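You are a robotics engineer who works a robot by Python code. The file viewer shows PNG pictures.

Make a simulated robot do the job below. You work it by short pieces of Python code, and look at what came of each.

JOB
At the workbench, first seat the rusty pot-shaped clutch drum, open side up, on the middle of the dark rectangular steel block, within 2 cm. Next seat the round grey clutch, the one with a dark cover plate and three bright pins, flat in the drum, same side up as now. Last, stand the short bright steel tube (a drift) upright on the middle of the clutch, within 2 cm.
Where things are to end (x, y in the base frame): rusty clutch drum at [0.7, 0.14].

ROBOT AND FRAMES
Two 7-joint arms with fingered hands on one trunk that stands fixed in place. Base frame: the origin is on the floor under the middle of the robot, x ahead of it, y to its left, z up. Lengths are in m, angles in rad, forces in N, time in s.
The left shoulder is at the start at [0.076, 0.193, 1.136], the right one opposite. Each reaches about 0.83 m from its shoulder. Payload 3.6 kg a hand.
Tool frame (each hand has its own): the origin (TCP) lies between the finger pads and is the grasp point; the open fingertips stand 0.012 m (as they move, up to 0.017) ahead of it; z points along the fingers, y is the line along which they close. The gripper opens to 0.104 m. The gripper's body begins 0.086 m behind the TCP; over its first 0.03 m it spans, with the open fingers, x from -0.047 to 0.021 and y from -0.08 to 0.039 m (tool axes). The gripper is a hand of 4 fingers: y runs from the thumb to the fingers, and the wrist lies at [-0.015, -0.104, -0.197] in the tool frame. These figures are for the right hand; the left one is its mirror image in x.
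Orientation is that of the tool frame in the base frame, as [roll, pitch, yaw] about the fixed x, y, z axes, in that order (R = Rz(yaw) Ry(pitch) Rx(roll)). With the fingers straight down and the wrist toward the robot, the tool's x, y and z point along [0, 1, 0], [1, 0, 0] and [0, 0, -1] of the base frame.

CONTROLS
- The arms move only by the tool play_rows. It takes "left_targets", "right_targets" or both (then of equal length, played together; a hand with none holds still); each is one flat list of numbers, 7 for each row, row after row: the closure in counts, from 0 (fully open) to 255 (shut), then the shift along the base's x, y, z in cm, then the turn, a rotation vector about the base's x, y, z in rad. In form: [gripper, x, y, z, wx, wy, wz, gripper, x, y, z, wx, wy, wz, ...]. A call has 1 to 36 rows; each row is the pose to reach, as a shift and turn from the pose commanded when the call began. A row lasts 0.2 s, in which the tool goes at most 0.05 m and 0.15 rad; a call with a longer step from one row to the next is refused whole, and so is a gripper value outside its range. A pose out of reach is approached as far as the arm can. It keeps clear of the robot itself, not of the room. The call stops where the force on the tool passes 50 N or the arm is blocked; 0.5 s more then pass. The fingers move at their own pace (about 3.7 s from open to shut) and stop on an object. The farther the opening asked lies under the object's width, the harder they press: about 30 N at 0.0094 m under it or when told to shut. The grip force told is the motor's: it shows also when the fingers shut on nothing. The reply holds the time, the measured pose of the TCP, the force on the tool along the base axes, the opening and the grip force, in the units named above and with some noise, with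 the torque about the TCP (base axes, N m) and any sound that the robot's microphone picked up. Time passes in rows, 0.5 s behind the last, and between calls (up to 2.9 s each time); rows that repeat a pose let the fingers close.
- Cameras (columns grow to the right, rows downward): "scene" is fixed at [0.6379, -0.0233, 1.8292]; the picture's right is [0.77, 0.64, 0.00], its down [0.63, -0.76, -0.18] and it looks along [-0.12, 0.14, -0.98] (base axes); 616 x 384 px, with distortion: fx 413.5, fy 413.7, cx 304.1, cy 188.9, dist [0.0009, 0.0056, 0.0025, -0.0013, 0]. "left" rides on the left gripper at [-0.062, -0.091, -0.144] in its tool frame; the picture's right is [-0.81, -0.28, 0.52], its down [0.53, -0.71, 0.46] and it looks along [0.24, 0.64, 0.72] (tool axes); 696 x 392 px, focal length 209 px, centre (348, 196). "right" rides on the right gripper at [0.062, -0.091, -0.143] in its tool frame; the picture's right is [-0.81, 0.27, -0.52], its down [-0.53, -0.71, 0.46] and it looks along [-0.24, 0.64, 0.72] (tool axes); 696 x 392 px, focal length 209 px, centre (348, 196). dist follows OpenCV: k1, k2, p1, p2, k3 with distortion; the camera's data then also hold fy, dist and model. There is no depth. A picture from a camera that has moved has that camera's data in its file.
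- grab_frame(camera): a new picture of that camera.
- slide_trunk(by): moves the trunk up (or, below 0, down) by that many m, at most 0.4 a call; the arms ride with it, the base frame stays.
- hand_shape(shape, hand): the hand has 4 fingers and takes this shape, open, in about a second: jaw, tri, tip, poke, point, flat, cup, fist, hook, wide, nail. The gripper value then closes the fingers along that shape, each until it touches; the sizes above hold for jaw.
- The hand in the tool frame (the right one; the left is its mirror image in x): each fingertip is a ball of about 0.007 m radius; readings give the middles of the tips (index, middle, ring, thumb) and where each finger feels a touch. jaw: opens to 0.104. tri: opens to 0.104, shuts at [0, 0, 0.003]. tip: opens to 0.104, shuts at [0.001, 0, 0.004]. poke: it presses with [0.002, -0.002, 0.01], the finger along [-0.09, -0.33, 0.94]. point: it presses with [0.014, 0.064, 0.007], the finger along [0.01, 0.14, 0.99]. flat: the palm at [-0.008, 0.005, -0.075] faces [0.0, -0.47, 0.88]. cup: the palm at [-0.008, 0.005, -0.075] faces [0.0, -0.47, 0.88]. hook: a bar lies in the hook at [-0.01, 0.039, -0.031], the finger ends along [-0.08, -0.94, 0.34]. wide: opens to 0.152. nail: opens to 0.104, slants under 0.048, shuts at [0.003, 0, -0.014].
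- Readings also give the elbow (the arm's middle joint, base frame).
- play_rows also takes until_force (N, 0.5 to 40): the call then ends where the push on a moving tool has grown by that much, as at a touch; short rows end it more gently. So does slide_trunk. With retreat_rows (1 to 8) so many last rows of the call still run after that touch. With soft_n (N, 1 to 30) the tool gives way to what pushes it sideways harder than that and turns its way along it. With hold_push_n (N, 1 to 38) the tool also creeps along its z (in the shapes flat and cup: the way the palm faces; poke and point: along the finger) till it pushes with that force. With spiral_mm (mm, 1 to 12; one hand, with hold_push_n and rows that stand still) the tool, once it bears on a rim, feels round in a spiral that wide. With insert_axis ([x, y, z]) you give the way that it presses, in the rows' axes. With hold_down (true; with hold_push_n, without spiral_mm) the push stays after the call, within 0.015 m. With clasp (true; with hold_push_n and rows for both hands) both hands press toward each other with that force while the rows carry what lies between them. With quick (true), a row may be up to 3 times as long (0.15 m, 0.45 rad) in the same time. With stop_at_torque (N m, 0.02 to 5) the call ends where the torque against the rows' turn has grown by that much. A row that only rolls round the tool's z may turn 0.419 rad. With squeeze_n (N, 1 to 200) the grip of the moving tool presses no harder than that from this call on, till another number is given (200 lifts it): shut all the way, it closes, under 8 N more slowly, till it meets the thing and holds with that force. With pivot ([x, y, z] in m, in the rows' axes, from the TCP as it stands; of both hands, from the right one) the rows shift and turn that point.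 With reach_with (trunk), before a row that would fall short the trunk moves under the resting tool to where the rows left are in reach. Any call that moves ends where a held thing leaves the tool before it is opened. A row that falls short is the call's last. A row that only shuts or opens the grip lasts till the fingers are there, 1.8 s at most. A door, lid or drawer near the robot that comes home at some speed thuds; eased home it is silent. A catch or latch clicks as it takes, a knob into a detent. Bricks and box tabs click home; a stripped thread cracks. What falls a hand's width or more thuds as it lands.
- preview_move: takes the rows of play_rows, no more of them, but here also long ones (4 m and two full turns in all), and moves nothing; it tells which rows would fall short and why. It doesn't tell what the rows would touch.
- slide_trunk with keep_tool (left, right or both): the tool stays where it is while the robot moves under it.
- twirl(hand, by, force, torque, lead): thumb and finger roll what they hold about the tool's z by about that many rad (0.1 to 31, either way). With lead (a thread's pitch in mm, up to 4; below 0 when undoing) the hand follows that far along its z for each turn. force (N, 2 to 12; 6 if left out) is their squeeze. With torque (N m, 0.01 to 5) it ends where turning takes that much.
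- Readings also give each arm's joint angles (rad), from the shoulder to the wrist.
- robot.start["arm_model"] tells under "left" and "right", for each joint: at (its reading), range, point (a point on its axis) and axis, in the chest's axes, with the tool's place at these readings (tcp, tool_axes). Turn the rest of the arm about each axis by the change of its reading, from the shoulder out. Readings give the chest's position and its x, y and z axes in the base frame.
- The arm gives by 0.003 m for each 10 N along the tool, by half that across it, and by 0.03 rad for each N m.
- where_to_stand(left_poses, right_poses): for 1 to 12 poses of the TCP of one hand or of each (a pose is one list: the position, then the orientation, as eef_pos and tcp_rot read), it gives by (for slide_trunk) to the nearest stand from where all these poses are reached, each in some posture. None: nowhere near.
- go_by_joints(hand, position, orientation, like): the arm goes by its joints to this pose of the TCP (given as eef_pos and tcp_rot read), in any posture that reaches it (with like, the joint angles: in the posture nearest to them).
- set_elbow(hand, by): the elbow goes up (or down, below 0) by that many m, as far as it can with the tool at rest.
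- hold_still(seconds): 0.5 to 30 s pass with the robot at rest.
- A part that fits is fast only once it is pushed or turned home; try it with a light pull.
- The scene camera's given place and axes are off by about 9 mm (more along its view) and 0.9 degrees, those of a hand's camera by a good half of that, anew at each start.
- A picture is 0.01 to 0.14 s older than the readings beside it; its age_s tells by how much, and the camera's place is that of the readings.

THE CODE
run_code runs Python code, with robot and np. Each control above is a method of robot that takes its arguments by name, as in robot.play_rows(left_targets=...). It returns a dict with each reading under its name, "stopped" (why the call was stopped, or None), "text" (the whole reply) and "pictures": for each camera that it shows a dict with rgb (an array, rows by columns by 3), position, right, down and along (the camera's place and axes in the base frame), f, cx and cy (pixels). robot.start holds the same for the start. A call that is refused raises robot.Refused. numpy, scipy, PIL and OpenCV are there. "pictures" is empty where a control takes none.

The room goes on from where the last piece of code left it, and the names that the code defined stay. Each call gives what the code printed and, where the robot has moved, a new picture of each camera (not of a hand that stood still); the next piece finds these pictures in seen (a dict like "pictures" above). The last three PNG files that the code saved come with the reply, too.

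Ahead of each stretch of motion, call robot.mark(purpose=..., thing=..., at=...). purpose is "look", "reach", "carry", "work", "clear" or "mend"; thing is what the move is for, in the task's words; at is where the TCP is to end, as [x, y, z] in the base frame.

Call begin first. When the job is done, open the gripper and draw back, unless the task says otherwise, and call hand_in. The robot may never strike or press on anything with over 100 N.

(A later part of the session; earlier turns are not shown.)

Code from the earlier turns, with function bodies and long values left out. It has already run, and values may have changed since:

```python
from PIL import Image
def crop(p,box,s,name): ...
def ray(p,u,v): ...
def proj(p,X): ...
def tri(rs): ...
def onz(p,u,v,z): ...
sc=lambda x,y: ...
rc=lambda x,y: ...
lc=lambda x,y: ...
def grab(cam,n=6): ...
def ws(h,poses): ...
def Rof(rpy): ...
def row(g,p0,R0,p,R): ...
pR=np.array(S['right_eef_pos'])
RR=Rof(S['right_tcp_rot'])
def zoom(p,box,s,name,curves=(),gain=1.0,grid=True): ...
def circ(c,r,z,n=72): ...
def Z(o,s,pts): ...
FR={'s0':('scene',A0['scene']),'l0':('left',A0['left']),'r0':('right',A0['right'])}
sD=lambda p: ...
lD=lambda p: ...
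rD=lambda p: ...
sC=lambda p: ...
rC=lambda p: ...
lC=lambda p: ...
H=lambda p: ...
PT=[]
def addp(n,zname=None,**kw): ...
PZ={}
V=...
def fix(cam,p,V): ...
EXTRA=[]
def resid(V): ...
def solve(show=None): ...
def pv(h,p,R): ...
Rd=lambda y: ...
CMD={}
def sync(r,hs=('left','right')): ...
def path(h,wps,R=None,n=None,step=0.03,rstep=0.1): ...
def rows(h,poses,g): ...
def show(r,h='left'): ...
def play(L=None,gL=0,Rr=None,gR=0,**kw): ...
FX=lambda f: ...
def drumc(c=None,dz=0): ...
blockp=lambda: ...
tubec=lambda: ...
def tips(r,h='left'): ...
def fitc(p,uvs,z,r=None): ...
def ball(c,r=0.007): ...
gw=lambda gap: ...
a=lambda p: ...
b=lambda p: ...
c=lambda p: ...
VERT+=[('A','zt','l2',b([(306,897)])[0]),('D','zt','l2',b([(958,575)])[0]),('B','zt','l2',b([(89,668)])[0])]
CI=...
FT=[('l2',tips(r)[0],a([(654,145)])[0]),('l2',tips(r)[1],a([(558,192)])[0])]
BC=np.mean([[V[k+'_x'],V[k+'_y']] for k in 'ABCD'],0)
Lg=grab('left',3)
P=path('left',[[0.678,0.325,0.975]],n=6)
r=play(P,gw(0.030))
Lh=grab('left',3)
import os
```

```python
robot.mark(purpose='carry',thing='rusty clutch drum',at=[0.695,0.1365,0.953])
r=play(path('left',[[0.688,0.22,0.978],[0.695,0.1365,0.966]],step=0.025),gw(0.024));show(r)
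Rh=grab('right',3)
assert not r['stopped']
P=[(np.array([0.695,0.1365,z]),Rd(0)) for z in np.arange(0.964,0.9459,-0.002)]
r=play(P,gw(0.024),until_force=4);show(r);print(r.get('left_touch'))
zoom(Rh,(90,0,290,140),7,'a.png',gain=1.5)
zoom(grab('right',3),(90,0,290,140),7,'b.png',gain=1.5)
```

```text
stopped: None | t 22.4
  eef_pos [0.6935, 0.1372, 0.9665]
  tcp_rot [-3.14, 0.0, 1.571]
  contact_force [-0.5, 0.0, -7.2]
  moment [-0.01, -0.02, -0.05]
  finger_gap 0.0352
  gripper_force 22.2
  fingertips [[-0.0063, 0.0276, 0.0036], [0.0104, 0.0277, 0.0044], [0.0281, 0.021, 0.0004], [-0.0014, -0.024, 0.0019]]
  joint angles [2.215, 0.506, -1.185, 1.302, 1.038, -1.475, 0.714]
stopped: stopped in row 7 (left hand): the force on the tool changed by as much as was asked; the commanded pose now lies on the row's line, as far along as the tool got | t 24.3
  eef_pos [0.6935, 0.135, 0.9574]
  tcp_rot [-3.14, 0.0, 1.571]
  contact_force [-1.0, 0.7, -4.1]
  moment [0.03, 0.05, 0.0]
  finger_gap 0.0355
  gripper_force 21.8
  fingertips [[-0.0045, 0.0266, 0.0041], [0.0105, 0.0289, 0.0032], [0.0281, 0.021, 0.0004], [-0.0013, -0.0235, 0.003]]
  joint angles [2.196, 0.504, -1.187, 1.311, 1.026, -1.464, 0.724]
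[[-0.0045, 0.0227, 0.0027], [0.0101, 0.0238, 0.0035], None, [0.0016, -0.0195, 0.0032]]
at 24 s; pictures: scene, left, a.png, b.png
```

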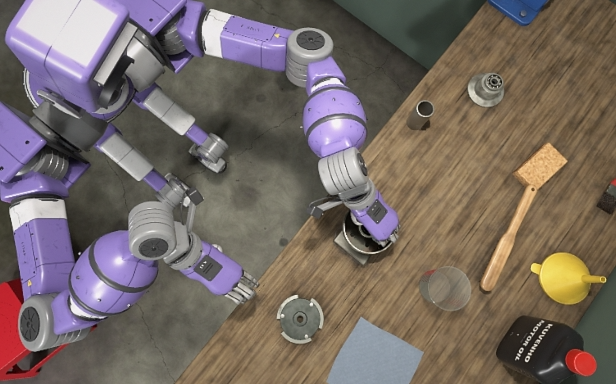

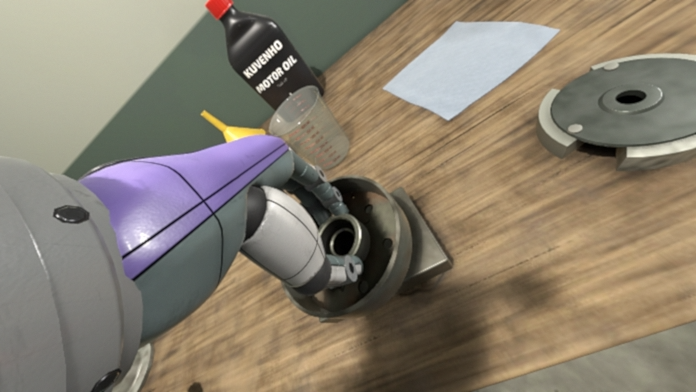

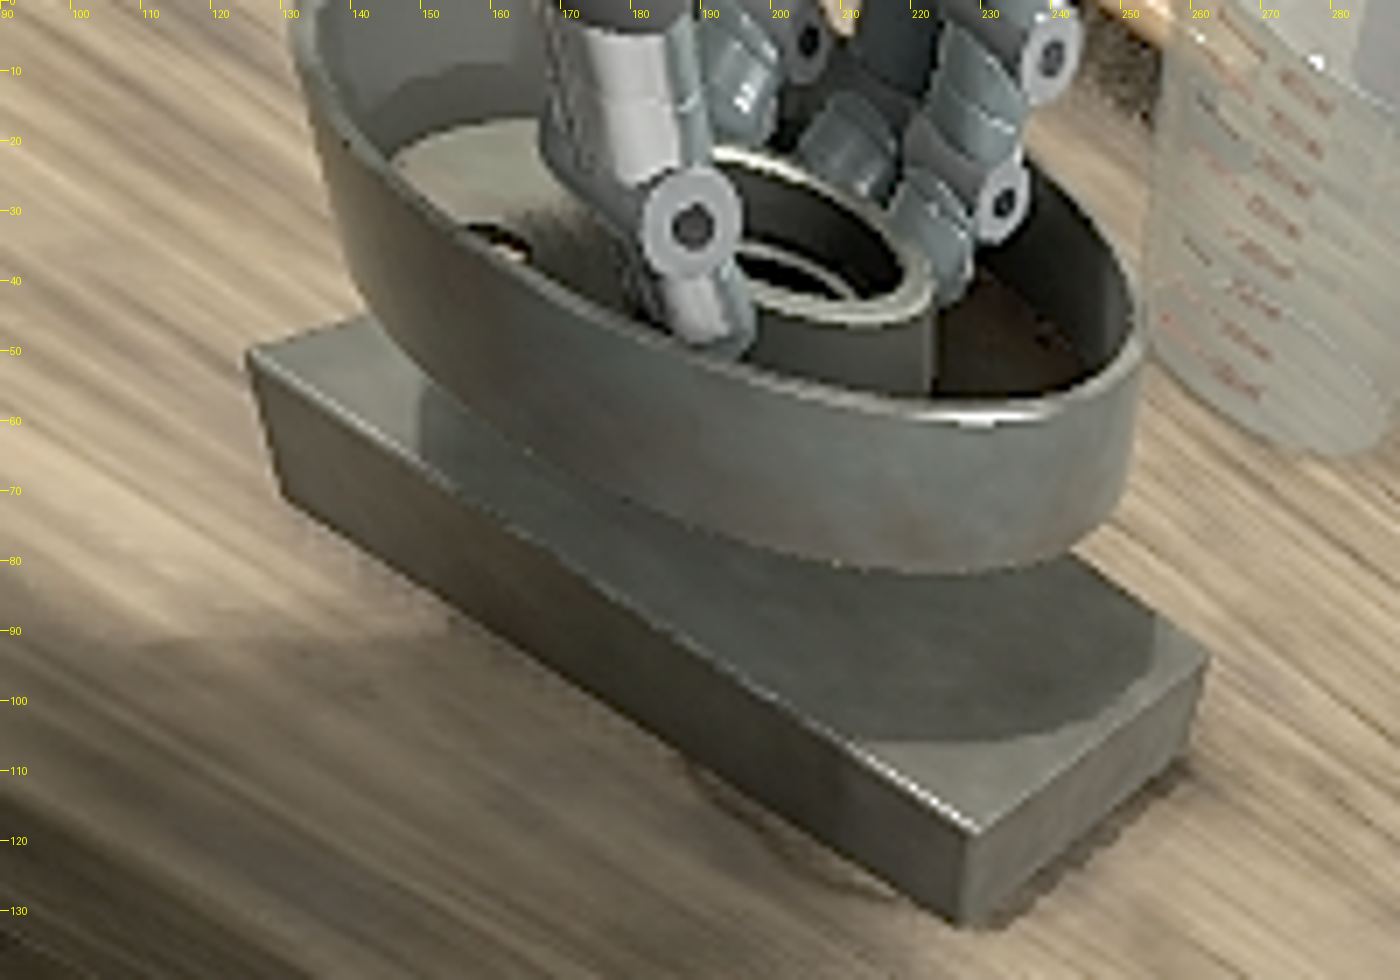

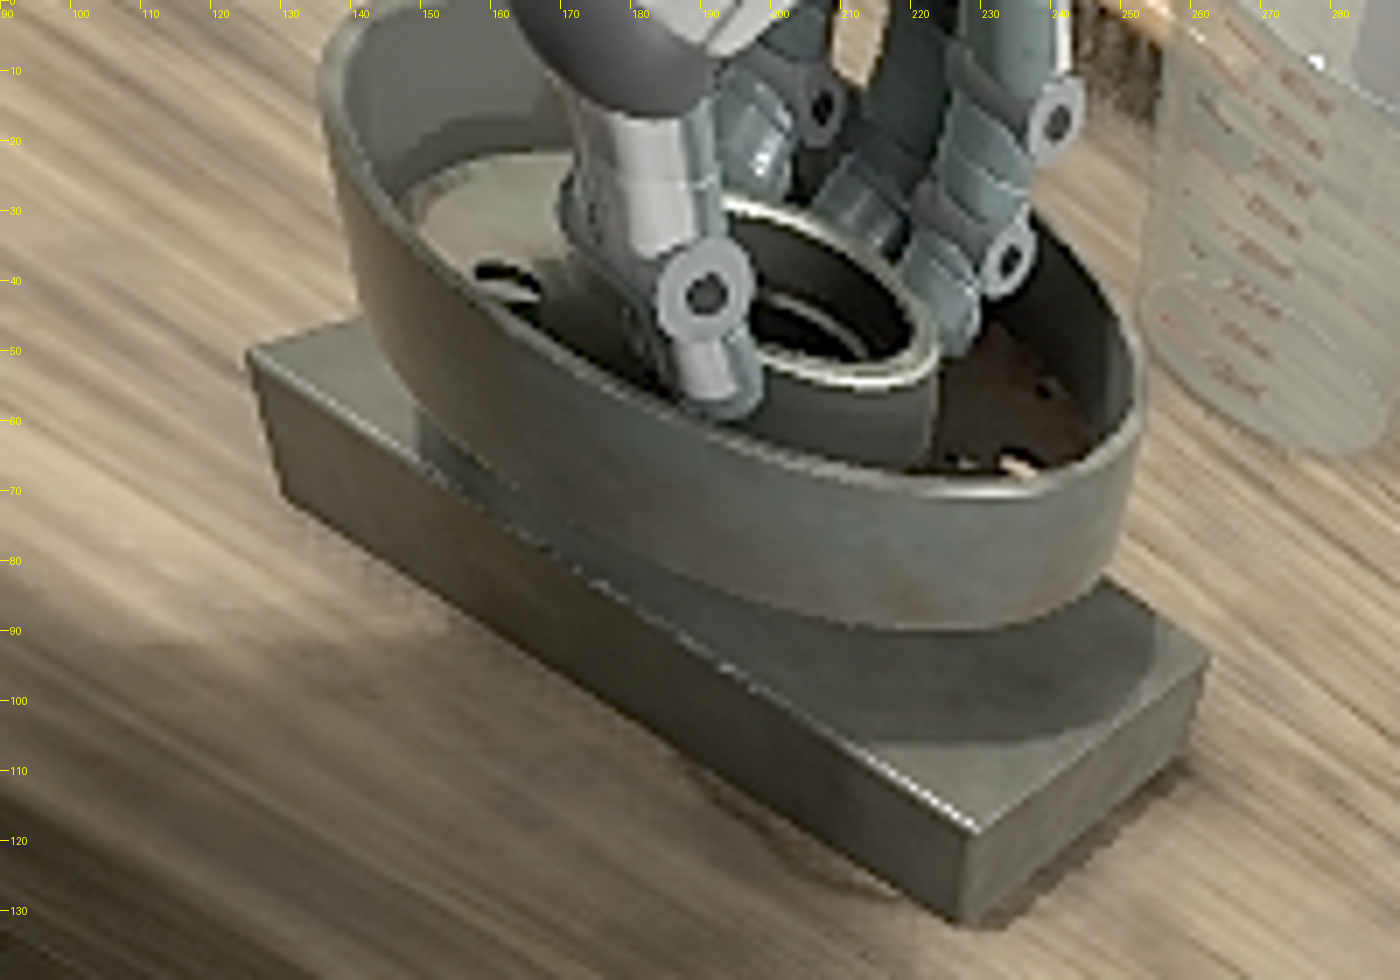

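```python
FR['l3']=('left',grab('left',4))
CMD['left'][1]=Rd(0)
p0=CMD['left'][0].copy()
robot.mark(purpose='clear',thing='rusty clutch drum',at=list(p0+[0,0,0.045]))
d=(p0+[0,0,-0.0015],Rd(0))
P=[d,d,d,d]+[(p0+[0,0,z],Rd(0)) for z in [0.003,0.012,0.025,0.038,0.045]]
r=play(P,[gw(0.024)]*2+[gw(0.058)]*7);show(r)
FR['l4']=('left',grab('left',4));FR['r4']=('right',grab('right',4));FR['s4']=('scene',grab('scene',3))
clc=lambda:[circ((V['cx'],V['cy']),V['rc'],V['zs'])]
zoom(FX('l3'),(526,45,696,180),8,'a.png',clc(),gain=2.0)
zoom(FX('l4'),(290,170,460,330),7,'b.png',drumc(BC,0.028)+blockp(),gain=1.5)
zoom(FX('r4'),(90,0,290,140),7,'c.png',drumc(BC,0.028)+blockp(),gain=1.5)
```

```text
stopped: None | t 27.3
  eef_pos [0.694, 0.1362, 1.0026]
  tcp_rot [3.142, 0.002, 1.571]
  contact_force [0.5, 0.1, 0.2]
  moment [0.04, 0.0, -0.01]
  finger_gap 0.0575
  gripper_force 0.0
  fingertips [[-0.0058, 0.0362, 0.0041], [0.01, 0.0368, 0.0043], [0.0268, 0.0371, -0.0006], [0.0001, -0.0373, 0.0036]]
  joint angles [2.272, 0.468, -1.15, 1.232, 1.054, -1.525, 0.668]
at 27 s; pictures: scene, left, a.png, b.png, c.png
```

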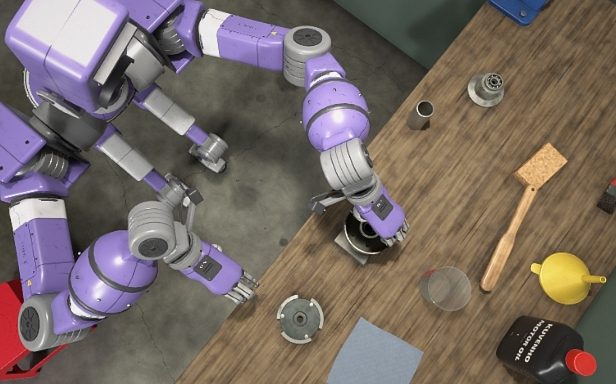

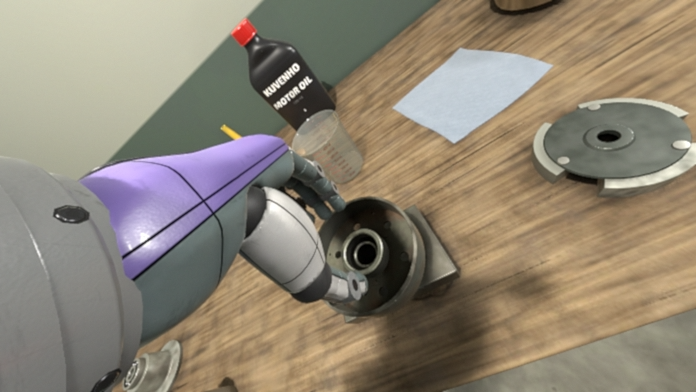

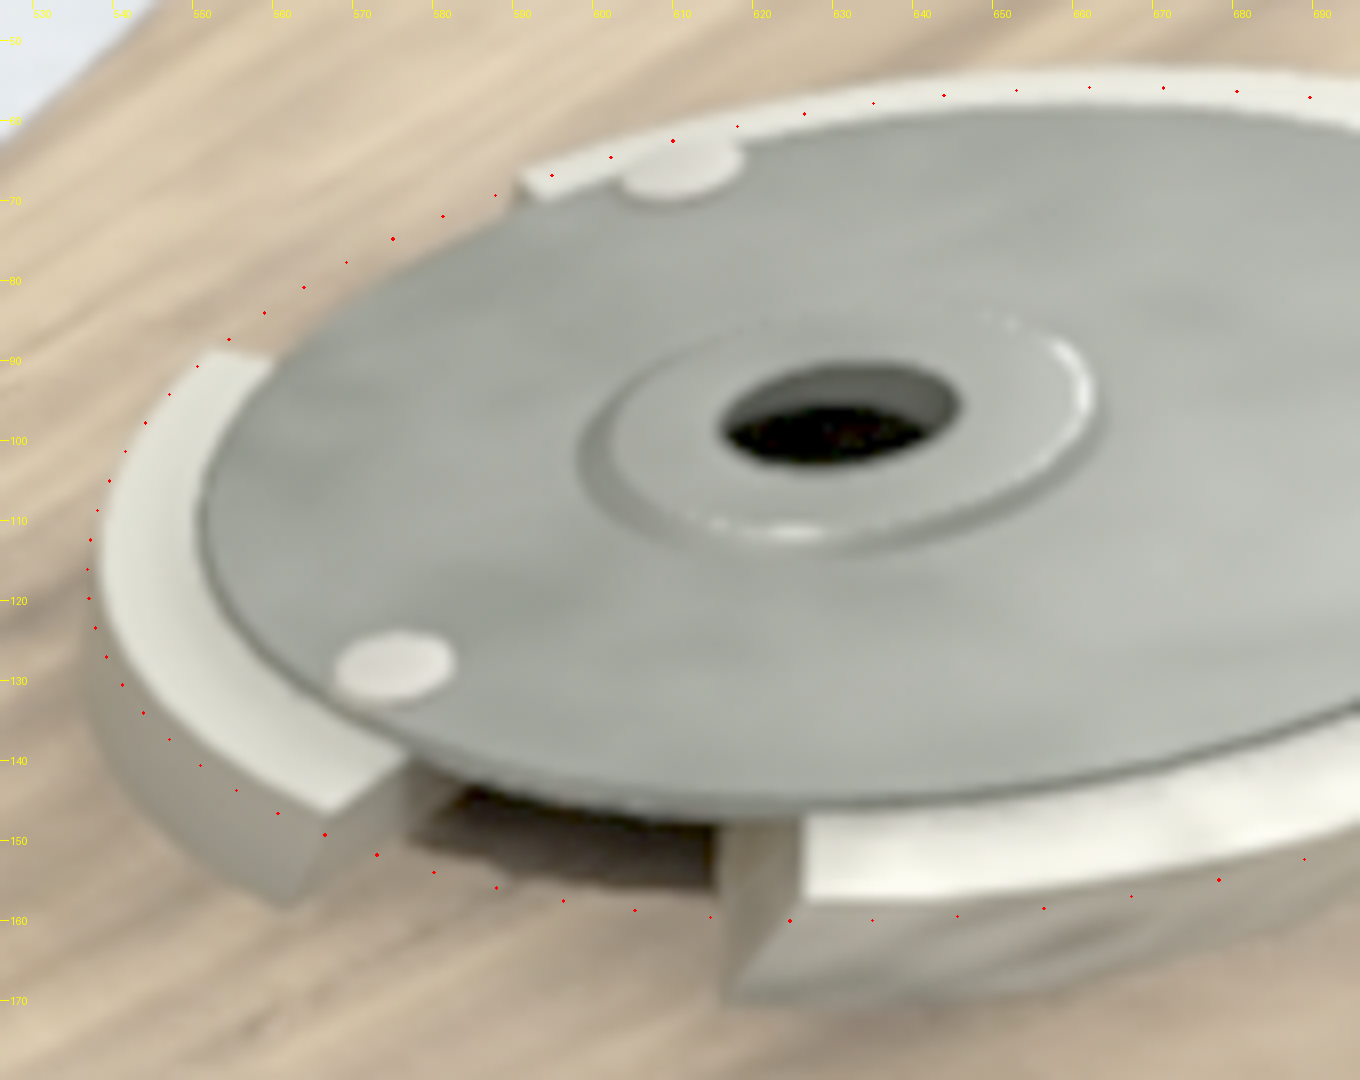

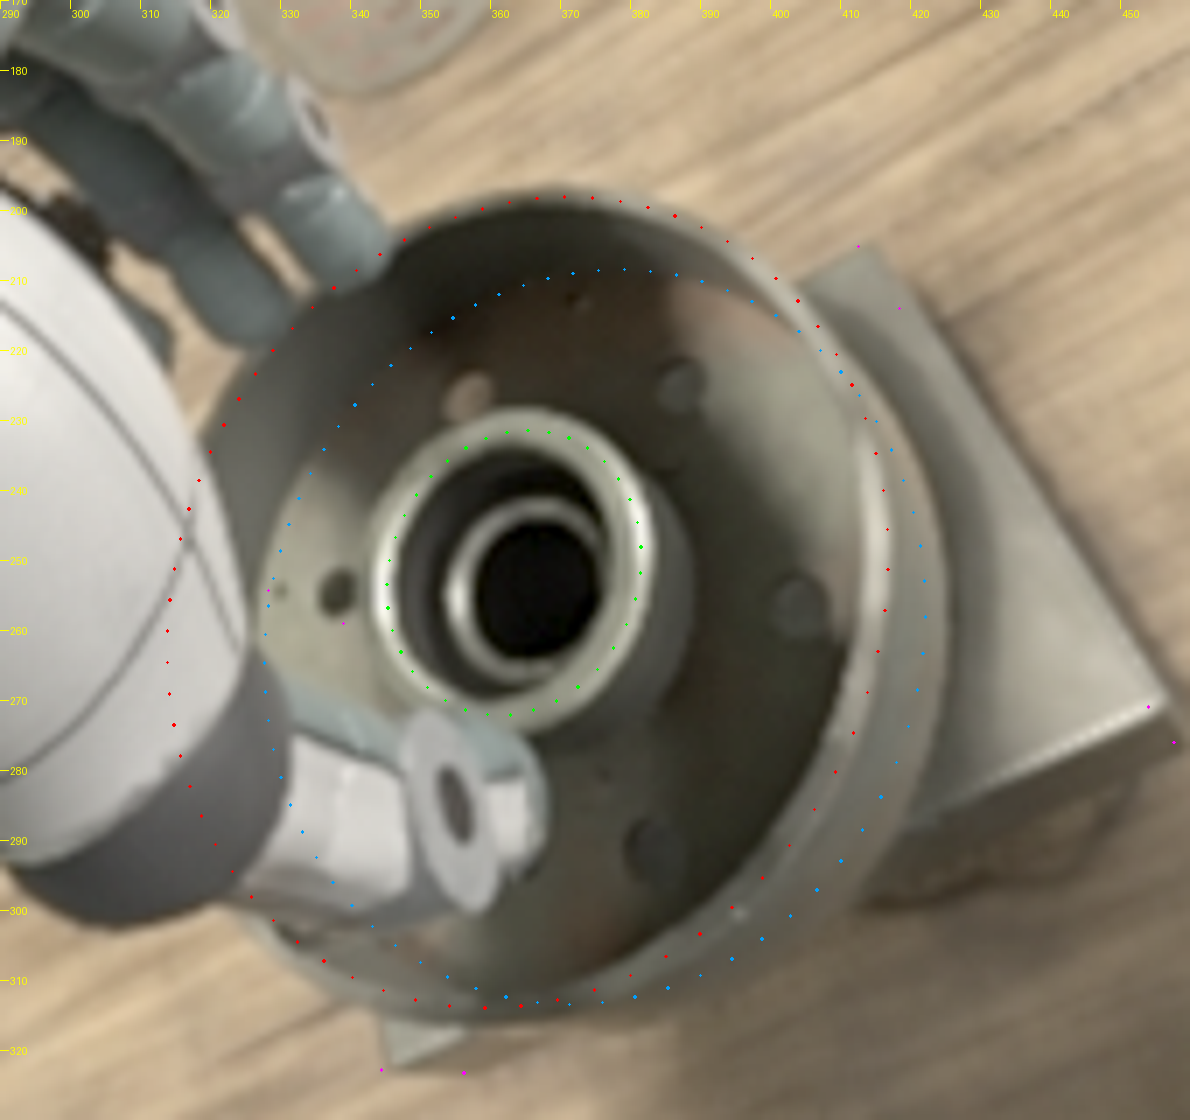

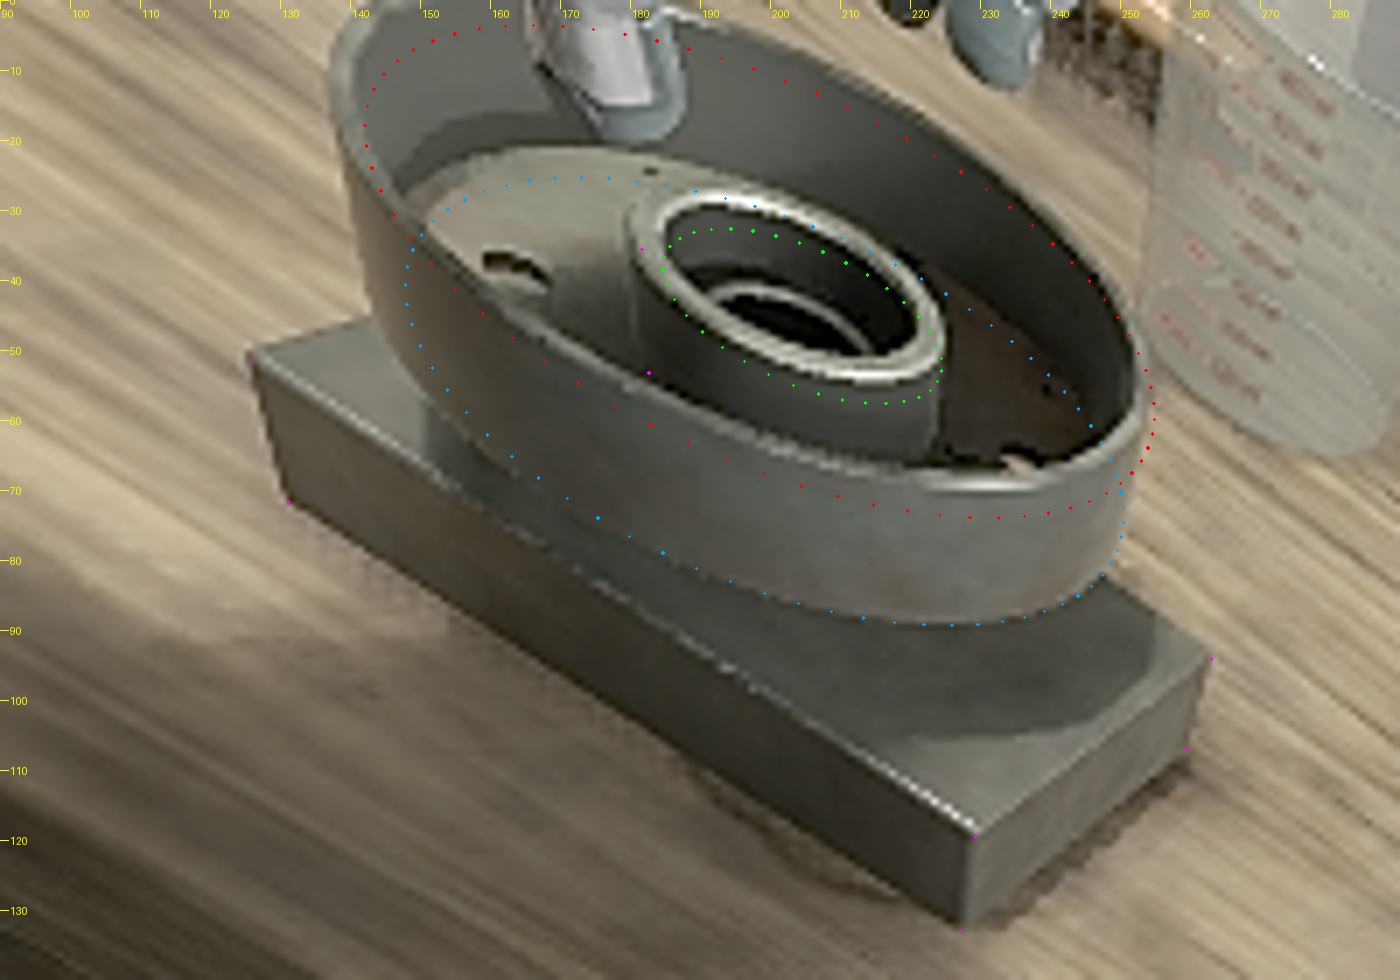

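```python
zoom(FX('l4'),(526,85,696,205),8,'a.png',gain=1.6)
zoom(FX('s4'),(325,190,415,275),11,'b.png',drumc(BC,0.03)+[tips(r)],gain=1.6)
r4=r
# thumb shape when open to 0.104 (right hand, tool frame, plane x=0)
def totool(p,uv,x,pos,R):
    o,d=ray(p,*uv);o=R.inv().apply(o-pos);d=R.inv().apply(d);return o+d*(x-o[0])/d[0]
for n,uv,x in [('thumb disc',(328,306),0.009),('thumb end',(321,338),0),('thumb end',(321,338),0.004),('pip',(375,173),0.014),('dip',(364,182),0.013),('tip',(358.5,191),0.006)]:
    print(n,totool(FX('r0'),uv,x,pR,RR))
```

```text
thumb disc [ 0.009  -0.0541 -0.019 ]
thumb end [ 0.     -0.0685 -0.0035]
thumb end [ 0.004  -0.0694 -0.0122]
pip [ 0.014   0.0497 -0.0387]
dip [ 0.013   0.0532 -0.0198]
tip [0.006  0.0622 0.0033]
at 27 s; pictures: a.png, b.png
```

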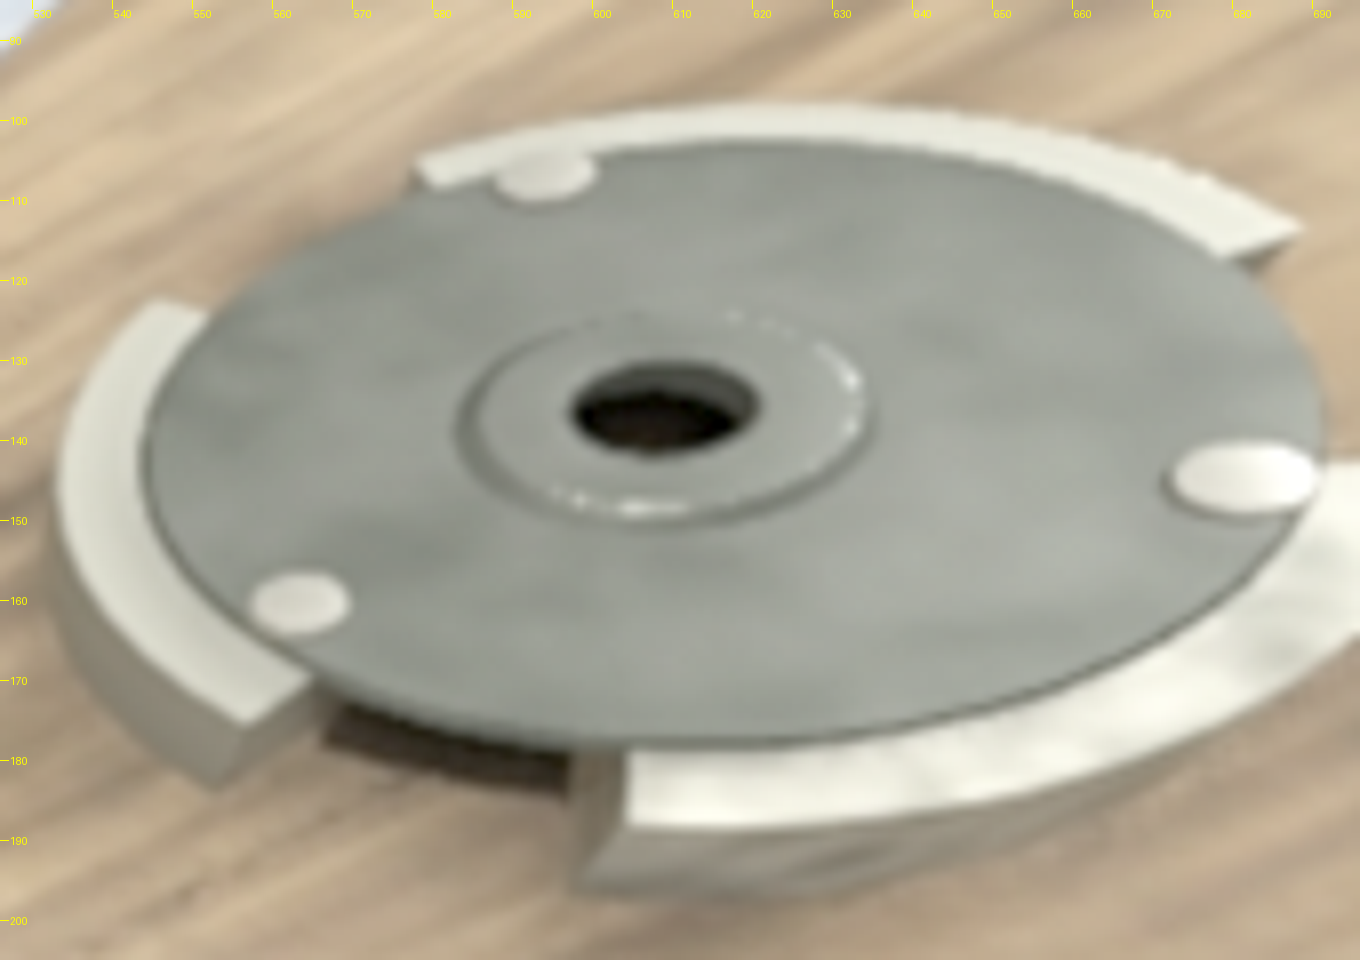

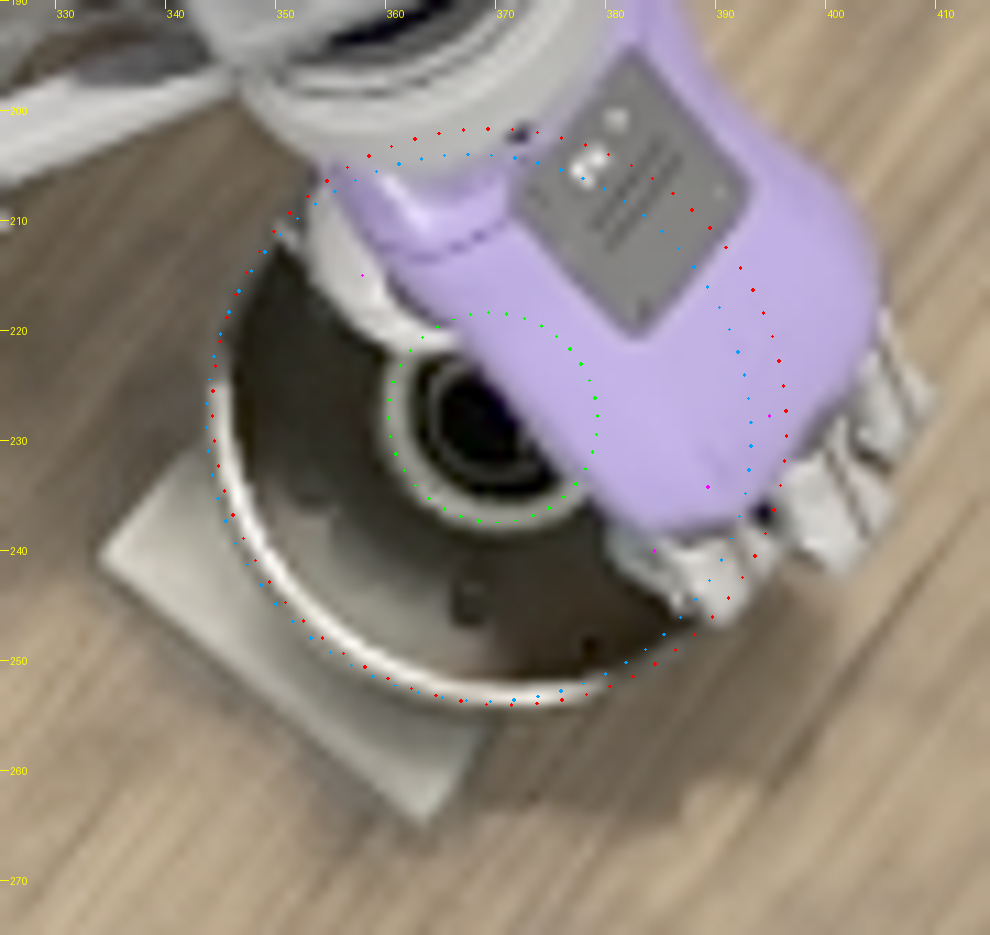

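```python
a3=lambda p:Z((526,45),8,p); a4=lambda p:Z((526,85),8,p); b=lambda p:Z((290,170),7,p); c=lambda p:Z((90,0),7,p); s=lambda p:Z((325,190),11,p)
V.update(fx=BC[0],fy=BC[1],zrim2=0.968,zhub2=0.960,zf2=0.944,zwb2=0.941,rpl=0.044,zpl=0.906)
addp('p1',l3=a3([(395,665)]),l4=a4([(301,602)]));addp('p2',l3=a3([(683,168)]),l4=a4([(546,176)]));addp('p3',l4=a4([(1246,477)]));addp('ch',l3=a3([(840,413)]),l4=a4([(664,409)]))
addp('D',l4=b([(1166,704)]),r4=c([(977,833)]));addp('C',l4=b([(868,241)]),r4=c([(1211,657)]));addp('A',l4=b([(395,1068)]),r4=c([(246,355)]))
addp('c1',l3=(449,120),l4=(454.5,143));addp('c2',l3=(383,88.5),l4=(392.5,108))
for n,z,o in [('k1','zs',dict(l3=a3([(328,816)]),l4=a4([(247,726)]),s0=sC([(570,178)]),l1=Z((390,0),4,[(1128,113)]))),('k2','zs',dict(l3=a3([(804,899)]),l4=a4([(627,827)]),s0=sC([(395,141)]))),
 ('k3','zs',dict(l3=a3([(517,174)]),l4=a4([(414,160)]),s0=sC([(560,688)]))),('k4','zs',dict(l4=a4([(1307,229)]),s0=sC([(192,606)]))),('k0','zs',dict(l3=a3([(208,349)]),l4=a4([(154,298)]),s0=sC([(686,548)])))]:
    addp(n,z,**o);V[n+'_x'],V[n+'_y']=onz(FX('l4'),*o['l4'][0],V['zs'])[:2]
VERT+=[('k1','zsb','l3',a3([(288,910)])[0]),('k2','zsb','l3',a3([(722,1005)])[0]),('k1','zsb','l4',a4([(215,793)])[0]),('k2','zsb','l4',a4([(568,893)])[0])]
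CI+=[('l4','c','rc','zs',a4([(57,490),(100,610),(85,380),(800,101),(600,116),(1050,127),(900,815),(1150,742),(1340,648)])),
('l3','c','rc','zs',a3([(102,560),(160,700),(140,430),(850,93),(1150,65),(1100,880),(1340,828)])),
('l4','c','rpl','zpl',a4([(152,460),(300,252),(780,139),(1100,192),(1325,410),(1150,632),(750,738),(450,715),(200,578)])),
('l3','c','rpl','zpl',a3([(207,510),(400,270),(1100,104),(850,798),(1200,748),(560,783),(270,655)])),
('l4','f','rrim','zrim2',b([(560,196),(700,228),(815,335),(877,520),(850,720),(760,885),(620,985),(480,1010),(330,975),(210,435),(270,345),(420,228)])),
('l4','f','rhub','zhub2',b([(525,428),(635,530),(600,660),(500,716),(383,590),(425,475)])),
('r4','f','rrim','zrim2',c([(343,100),(385,200),(520,325),(720,425),(980,485),(1110,450),(1143,385),(1080,255),(920,120),(760,40)])),
('r4','f','rhub','zhub2',c([(650,235),(730,197),(860,247),(932,340),(860,375),(720,325)])),
('r4','f','rout','zwb2',c([(950,626),(800,607),(1080,595),(410,385)])),
('r4','f','rin','zf2',c([(550,145),(430,172),(700,163),(990,308)])),
('s4','f','rrim','zrim2',s([(217,410),(240,525),(320,630),(420,685),(520,700),(620,680)])),
('s4','f','rhub','zhub2',s([(393,420),(430,495),(500,520),(560,500)]))]
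for f,(cm,_) in FR.items():
    if cm!='scene':
        for i in range(6): V.setdefault(f'{f}_{i}',0.)
def fixf(f,V):
    cm,p=FR[f];g='r1' if f=='r4' else f
    W={cm+str(i):V[cm+str(i)]+V.get(f'{f}_{i}',0.) for i in range(6)}
    return fix(cm,p,W)
import inspect
def resid(V):
    F={k:fixf(k,V) for k in FR};r=[]
    for n,f,uv in PT:
        X=[V[n+'_x'],V[n+'_y'],V[PZ[n] or n+'_z']];r+=list((proj(F[f],X)[0]-uv)/(1.5 if n in('c1','c2','spot','fun') else 0.5))
    for n,z,f,uv in VERT:
        r+=list((proj(F[f],[V[n+'_x'],V[n+'_y'],V[z]])[0]-uv)/0.7)
    for f,c,rr,z,ps in CI:
        C=np.array([V[c+'x'],V[c+'y'],V[z]]);uv=np.array(ps)
        X=np.array([onz(F[f],*q,V[z]) for q in ps]);d=(X-C)/np.linalg.norm(X-C,axis=1)[:,None];Y=C+d*V[rr];t=np.c_[-d[:,1],d[:,0],d[:,2]*0]
        a=proj(F[f],Y);t2=proj(F[f],Y+1e-4*t)-a;t2/=np.linalg.norm(t2,axis=1)[:,None];e=uv-a
        r+=list((e[:,0]*t2[:,1]-e[:,1]*t2[:,0])/0.5)
    for c,(sp,sr) in dict(scene=([.006,.006,.012],.011),left=([.003]*3,.006),right=([.003]*3,.006)).items():
        r+=[V[c+str(i)]/sp[i] for i in range(3)]+[V[c+str(i)]/sr for i in range(3,6)]
    for f in FR:
        if f+'_0' in V: r+=[V[f'{f}_{i}']/(0.0005 if i<3 else 0.0015) for i in range(6)]
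    r+=[V['z0']/.002,(V['rout']+V['rin']-2*V['rrim'])/.0005]
    r+=[(V[k+'2']-V[k]-(V['zb']-V['zt']))/0.0007 for k in ['zrim','zhub','zf','zwb']]
    for g in EXTRA: r+=list(g(V,F))
    return np.array(r)
FX=lambda f: fixf(f,V)
FT+=[('l4',tips(r4)[0],b([(338,242)])[0]),('l4',tips(r4)[1],b([(235,296)])[0])]
solve()
BC=np.mean([[V[k+'_x'],V[k+'_y']] for k in 'ABCD'],0);print('block',BC,V['ch_z'])
print({k:round(np.degrees(np.arctan2(V[k+'_y']-V['cy'],V[k+'_x']-V['cx'])),1) for k in ['k0','k1','k2','k3','k4']})
for f in FR:
    if f+'_0' in V: print(f,np.array([V[f'{f}_{i}'] for i in range(6)]))
print(proj(FX('r4'),tips(r4)))
```

```text
rms 0.6608593518274027 max 2.7106661276226807
zb=0.9126(1.8)  zf=0.9143(1.9)  zp=0.9075(2.0)  zt=0.8845(1.9)  z0=0.0000(2.0)  dx=0.6307(1.6)  dy=0.2900(1.2)  cx=0.7001(1.8)  cy=-0.1081(1.3)  tx=0.6272(1.7)  ty=0.4272(1.4)  rrim=0.0557(0.2)  zrim=0.9380(1.8)  rout=0.0572(0.3)  zwb=0.9118(1.9)  rin=0.0542(0.4)  rhub=0.0205(0.1)  zhub=0.9304(1.9)  rc=0.0517(0.2)  zs=0.9017(1.9)  zsb=0.8845(2.0)  rt=0.0206(0.2)  ztt=0.9719(1.8)  scene0=-0.0005(4.3)  scene1=-0.0080(4.2)  scene2=-0.0184(2.7)  scene3=0.0031(4.4)  scene4=0.0049(4.6)  scene5=0.0056(2.9)  left0=0.0023(1.0)  left1=-0.0015(0.9)  left2=0.0007(2.3)  left3=-0.0043(2.3)  left4=0.0057(2.0)  left5=-0.0078(2.6)  right0=0.0019(1.7)  right1=-0.0066(1.6)  right2=0.0009(2.1)  right3=-0.0076(3.1)  right4=-0.0003(2.8)  right5=-0.0030(2.8)  ex=0.6775(1.6)  ey=0.3295(1.2)  fx=0.6942(1.6)  fy=0.1382(1.1)  zrim2=0.9673(1.8)  zhub2=0.9593(1.9)  zf2=0.9433(1.9)  zwb2=0.9398(1.9)  rpl=0.0430(0.2)  zpl=0.9047(1.9)
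block [0.6942 0.1359] 0.9077305675204755
{'k0': np.float64(14.8), 'k1': np.float64(99.0), 'k2': np.float64(134.9), 'k3': np.float64(-21.1), 'k4': np.float64(-105.1)}
l0 [-0.0002 -0.0002 -0.0001  0.0009 -0.     -0.0008]
r0 [ 0.0001 -0.0001 -0.0007  0.0005 -0.001   0.0011]
l1 [ 0.0005  0.0002 -0.0003 -0.0008  0.0011 -0.001 ]
r1 [ 0.0001 -0.0003  0.0001  0.0003  0.0007 -0.0008]
l2 [-0.0003 -0.0005  0.0001  0.0007  0.0002  0.0003]
l3 [ 0.0002  0.0014 -0.0002 -0.0006  0.0004  0.0015]
l4 [-0.0001 -0.0001  0.0006 -0.0004 -0.0017 -0.0001]
r4 [-0.0001  0.0002  0.0004 -0.0016  0.0002 -0.0004]
[[231.5285   6.3627]
 [219.3287  -3.5419]
 [205.8898 -19.5388]
 [178.6203  11.7968]]
at 27 s; pictures: none, as the robot has not moved
```

```python
psi=np.radians(-38)
CC=np.array([V['cx'],V['cy']])
GT=CC-0.003*np.array([-np.sin(psi),np.cos(psi)])
robot.mark(purpose='reach',thing='round grey clutch',at=[*GT,0.900])
sync(r,['right'])
PL=path('left',[[0.698,0.02,1.0],[*GT,0.935]],Rd(psi),n=14)
PR=path('right',[[0.53,-0.27,1.008]],Rd(0.3),n=8);PR+= [PR[-1]]*6
r=play(PL,np.linspace(gw(0.07),gw(0.118),6).tolist()+[gw(0.118)]*8,PR,0);show(r);print(r['right_eef_pos'])
FR['l5']=('left',grab('left',4));FR['r5']=('right',grab('right',4));r5=r
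zoom(FX('l5'),(290,160,450,360),6,'a.png',clc()+[tips(r)],gain=1.5)
u,v=proj(FX('r5'),[*CC,0.92])[0].astype(int)
zoom(FX('r5'),(u-60,v-60,u+60,v+40),10,'b.png',clc()+[tips(r)],gain=1.5)
```

```text
stopped: None | t 30.6
  eef_pos [0.6977, -0.1103, 0.9338]
  tcp_rot [-3.14, 0.0, 0.912]
  contact_force [-0.5, 0.4, 0.9]
  moment [-0.02, -0.01, -0.01]
  finger_gap 0.1125
  gripper_force 0.1
  fingertips [[-0.0056, 0.0632, 0.0016], [0.0108, 0.0658, 0.0014], [0.0279, 0.0664, -0.003], [0.0005, -0.0664, -0.0017]]
  joint angles [2.265, -0.094, -1.271, 0.661, 1.323, -1.162, 0.089]
[0.5278, -0.2696, 1.0063]
at 31 s; pictures: scene, right, left, a.png, b.png
```

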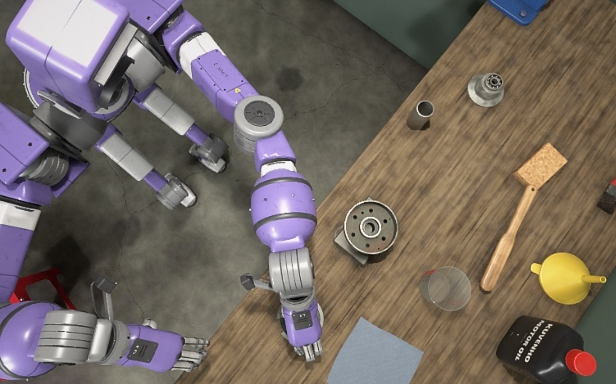

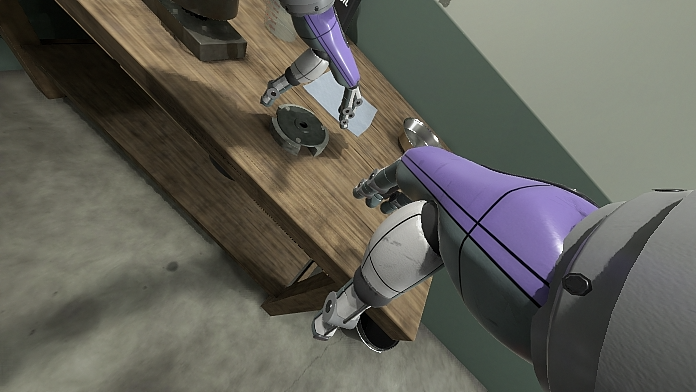

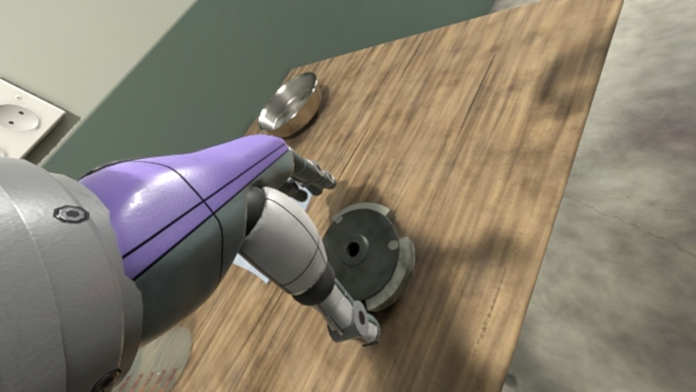

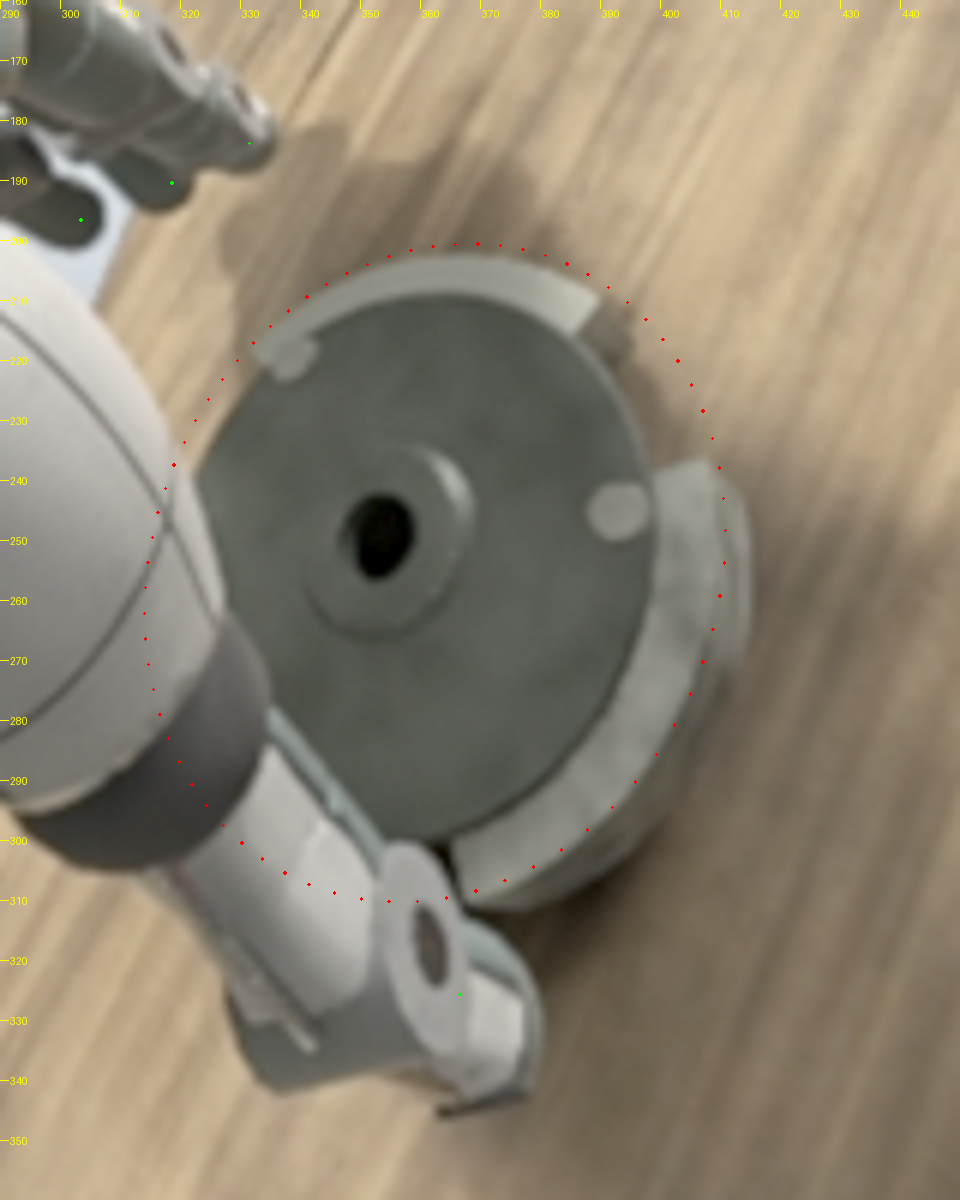

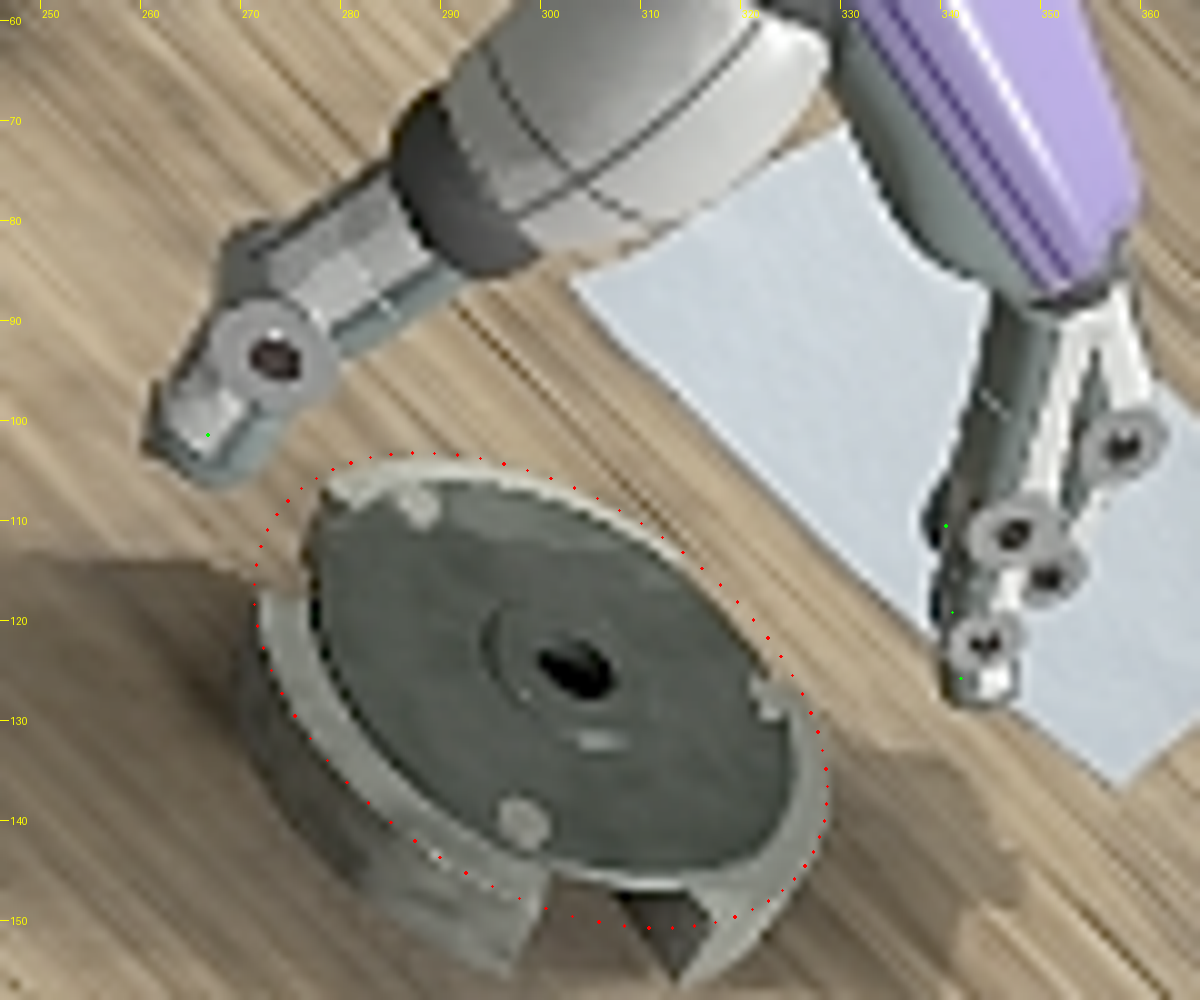

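```python
FR['s5']=('scene',grab('scene',4))
for f in ['l5','r5']:
    for i in range(6): V[f'{f}_{i}']=0.
a=lambda p:Z((290,160),6,p); b=lambda p:Z((u-60,v-60),10,p)
addp('p3',l5=a([(617,511)]),r5=b([(524,821)]));addp('p2',l5=a([(290,357)]),r5=b([(770,699)]));addp('p1',r5=b([(418,505)]));addp('ch',l5=a([(377,535)]),r5=b([(576,671)]))
addp('k4',l5=a([(601,296)]));addp('k2',l5=a([(463,904)]),r5=b([(256,594)]));addp('k1',r5=b([(326,484)]));addp('c1',r5=b([(568,277)]))
CI+=[('l5','c','rc','zs',a([(265,335),(350,275),(460,251),(545,268),(708,458),(715,600),(670,745),(570,860)])),
('l5','c','rpl','zpl',a([(440,293),(570,338),(650,470),(635,640),(545,785),(440,835),(215,445)])),
('r5','c','rc','zs',b([(430,455),(600,500),(720,600),(825,760),(800,875),(275,690),(350,795),(450,873)]))]
FT+=[('l5',tips(r5)[0],a([(241,135)])[0]),('l5',tips(r5)[1],a([(158,175)])[0]),('l5',tips(r5)[2],a([(68,212)])[0]),('r5',tips(r5)[0],b([(975,672)])[0]),('r4',tips(r4)[0],(232,6.5))]
solve(['zt','zs','zsb','zpl','cx','cy','rc','fx','fy','zrim2','zhub2','zf2','rin','rout','tx','ty','ztt','rt','ch_z']+[c+str(i) for c in ['left','right'] for i in range(6)])
print(EXTRA[0](V,{k:FX(k) for k in FR})*1.2)
```

```text
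rms 0.6811004832789911 max 2.9202453637687724
zt=0.8816(1.5)  cx=0.7017(1.3)  cy=-0.1067(0.6)  tx=0.6294(1.2)  ty=0.4285(1.2)  rout=0.0572(0.3)  rin=0.0541(0.4)  rc=0.0517(0.2)  zs=0.8987(1.4)  zsb=0.8815(1.5)  rt=0.0206(0.2)  ztt=0.9690(1.4)  ch_z=0.9044(1.5)  left0=0.0024(0.7)  left1=-0.0008(0.7)  left2=0.0045(1.5)  left3=-0.0038(2.1)  left4=0.0058(1.7)  left5=-0.0069(1.7)  right0=-0.0003(1.1)  right1=-0.0078(1.2)  right2=0.0035(1.6)  right3=-0.0087(2.9)  right4=0.0002(2.6)  right5=-0.0023(2.2)  fx=0.6960(1.2)  fy=0.1395(0.7)  zrim2=0.9647(1.4)  zhub2=0.9566(1.4)  zf2=0.9406(1.5)  zpl=0.9016(1.5)
[-1.802  -0.3894 -0.0088  0.8123 -0.4362 -1.3824  1.1939 -0.9821  0.3621
  0.4954  1.0207  0.5795  0.6029  0.7317 -0.3604  1.1204 -0.1604 -1.5899]
at 31 s; pictures: none, as the robot has not moved
```

```python
CC=np.array([V['cx'],V['cy']]);GT=CC-0.003*np.array([-np.sin(psi),np.cos(psi)])
robot.mark(purpose='reach',thing='round grey clutch',at=[*GT,0.897])
P=[(np.array([*GT,z]),Rd(psi)) for z in [0.93,0.925,0.92,0.915,0.91,0.905,0.901]+list(np.arange(0.898,0.8855,-0.0015))]
r=play(P,gw(0.118),until_force=3);show(r);print(r.get('left_touch'));CMD['left'][1]=Rd(psi)
g6={c:fix(c,grab(c,3),V) for c in ['left','right']}
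zoom(g6['left'],(280,160,440,360),5,'a.png',clc()+[tips(r)],gain=1.5)
zoom(g6['right'],(u-70,v-40,u+50,v+60),10,'b.png',clc()+[tips(r)],gain=1.6)
```

```text
stopped: stopped in row 16 (left hand): the force on the tool changed by as much as was asked; the commanded pose now lies on the row's line, as far along as the tool got | t 34.6
  eef_pos [0.7005, -0.1087, 0.8869]
  tcp_rot [3.139, 0.0, 0.911]
  contact_force [-1.2, 0.0, -0.1]
  moment [0.03, -0.01, -0.04]
  finger_gap 0.1178
  gripper_force 0.0
  fingertips [[-0.0057, 0.0648, -0.0013], [0.0112, 0.066, -0.0008], [0.0279, 0.0664, -0.003], [0.0005, -0.0664, -0.0017]]
  joint angles [2.225, -0.054, -1.438, 0.726, 1.408, -1.038, 0.138]
None
at 35 s; pictures: scene, left, a.png, b.png
```

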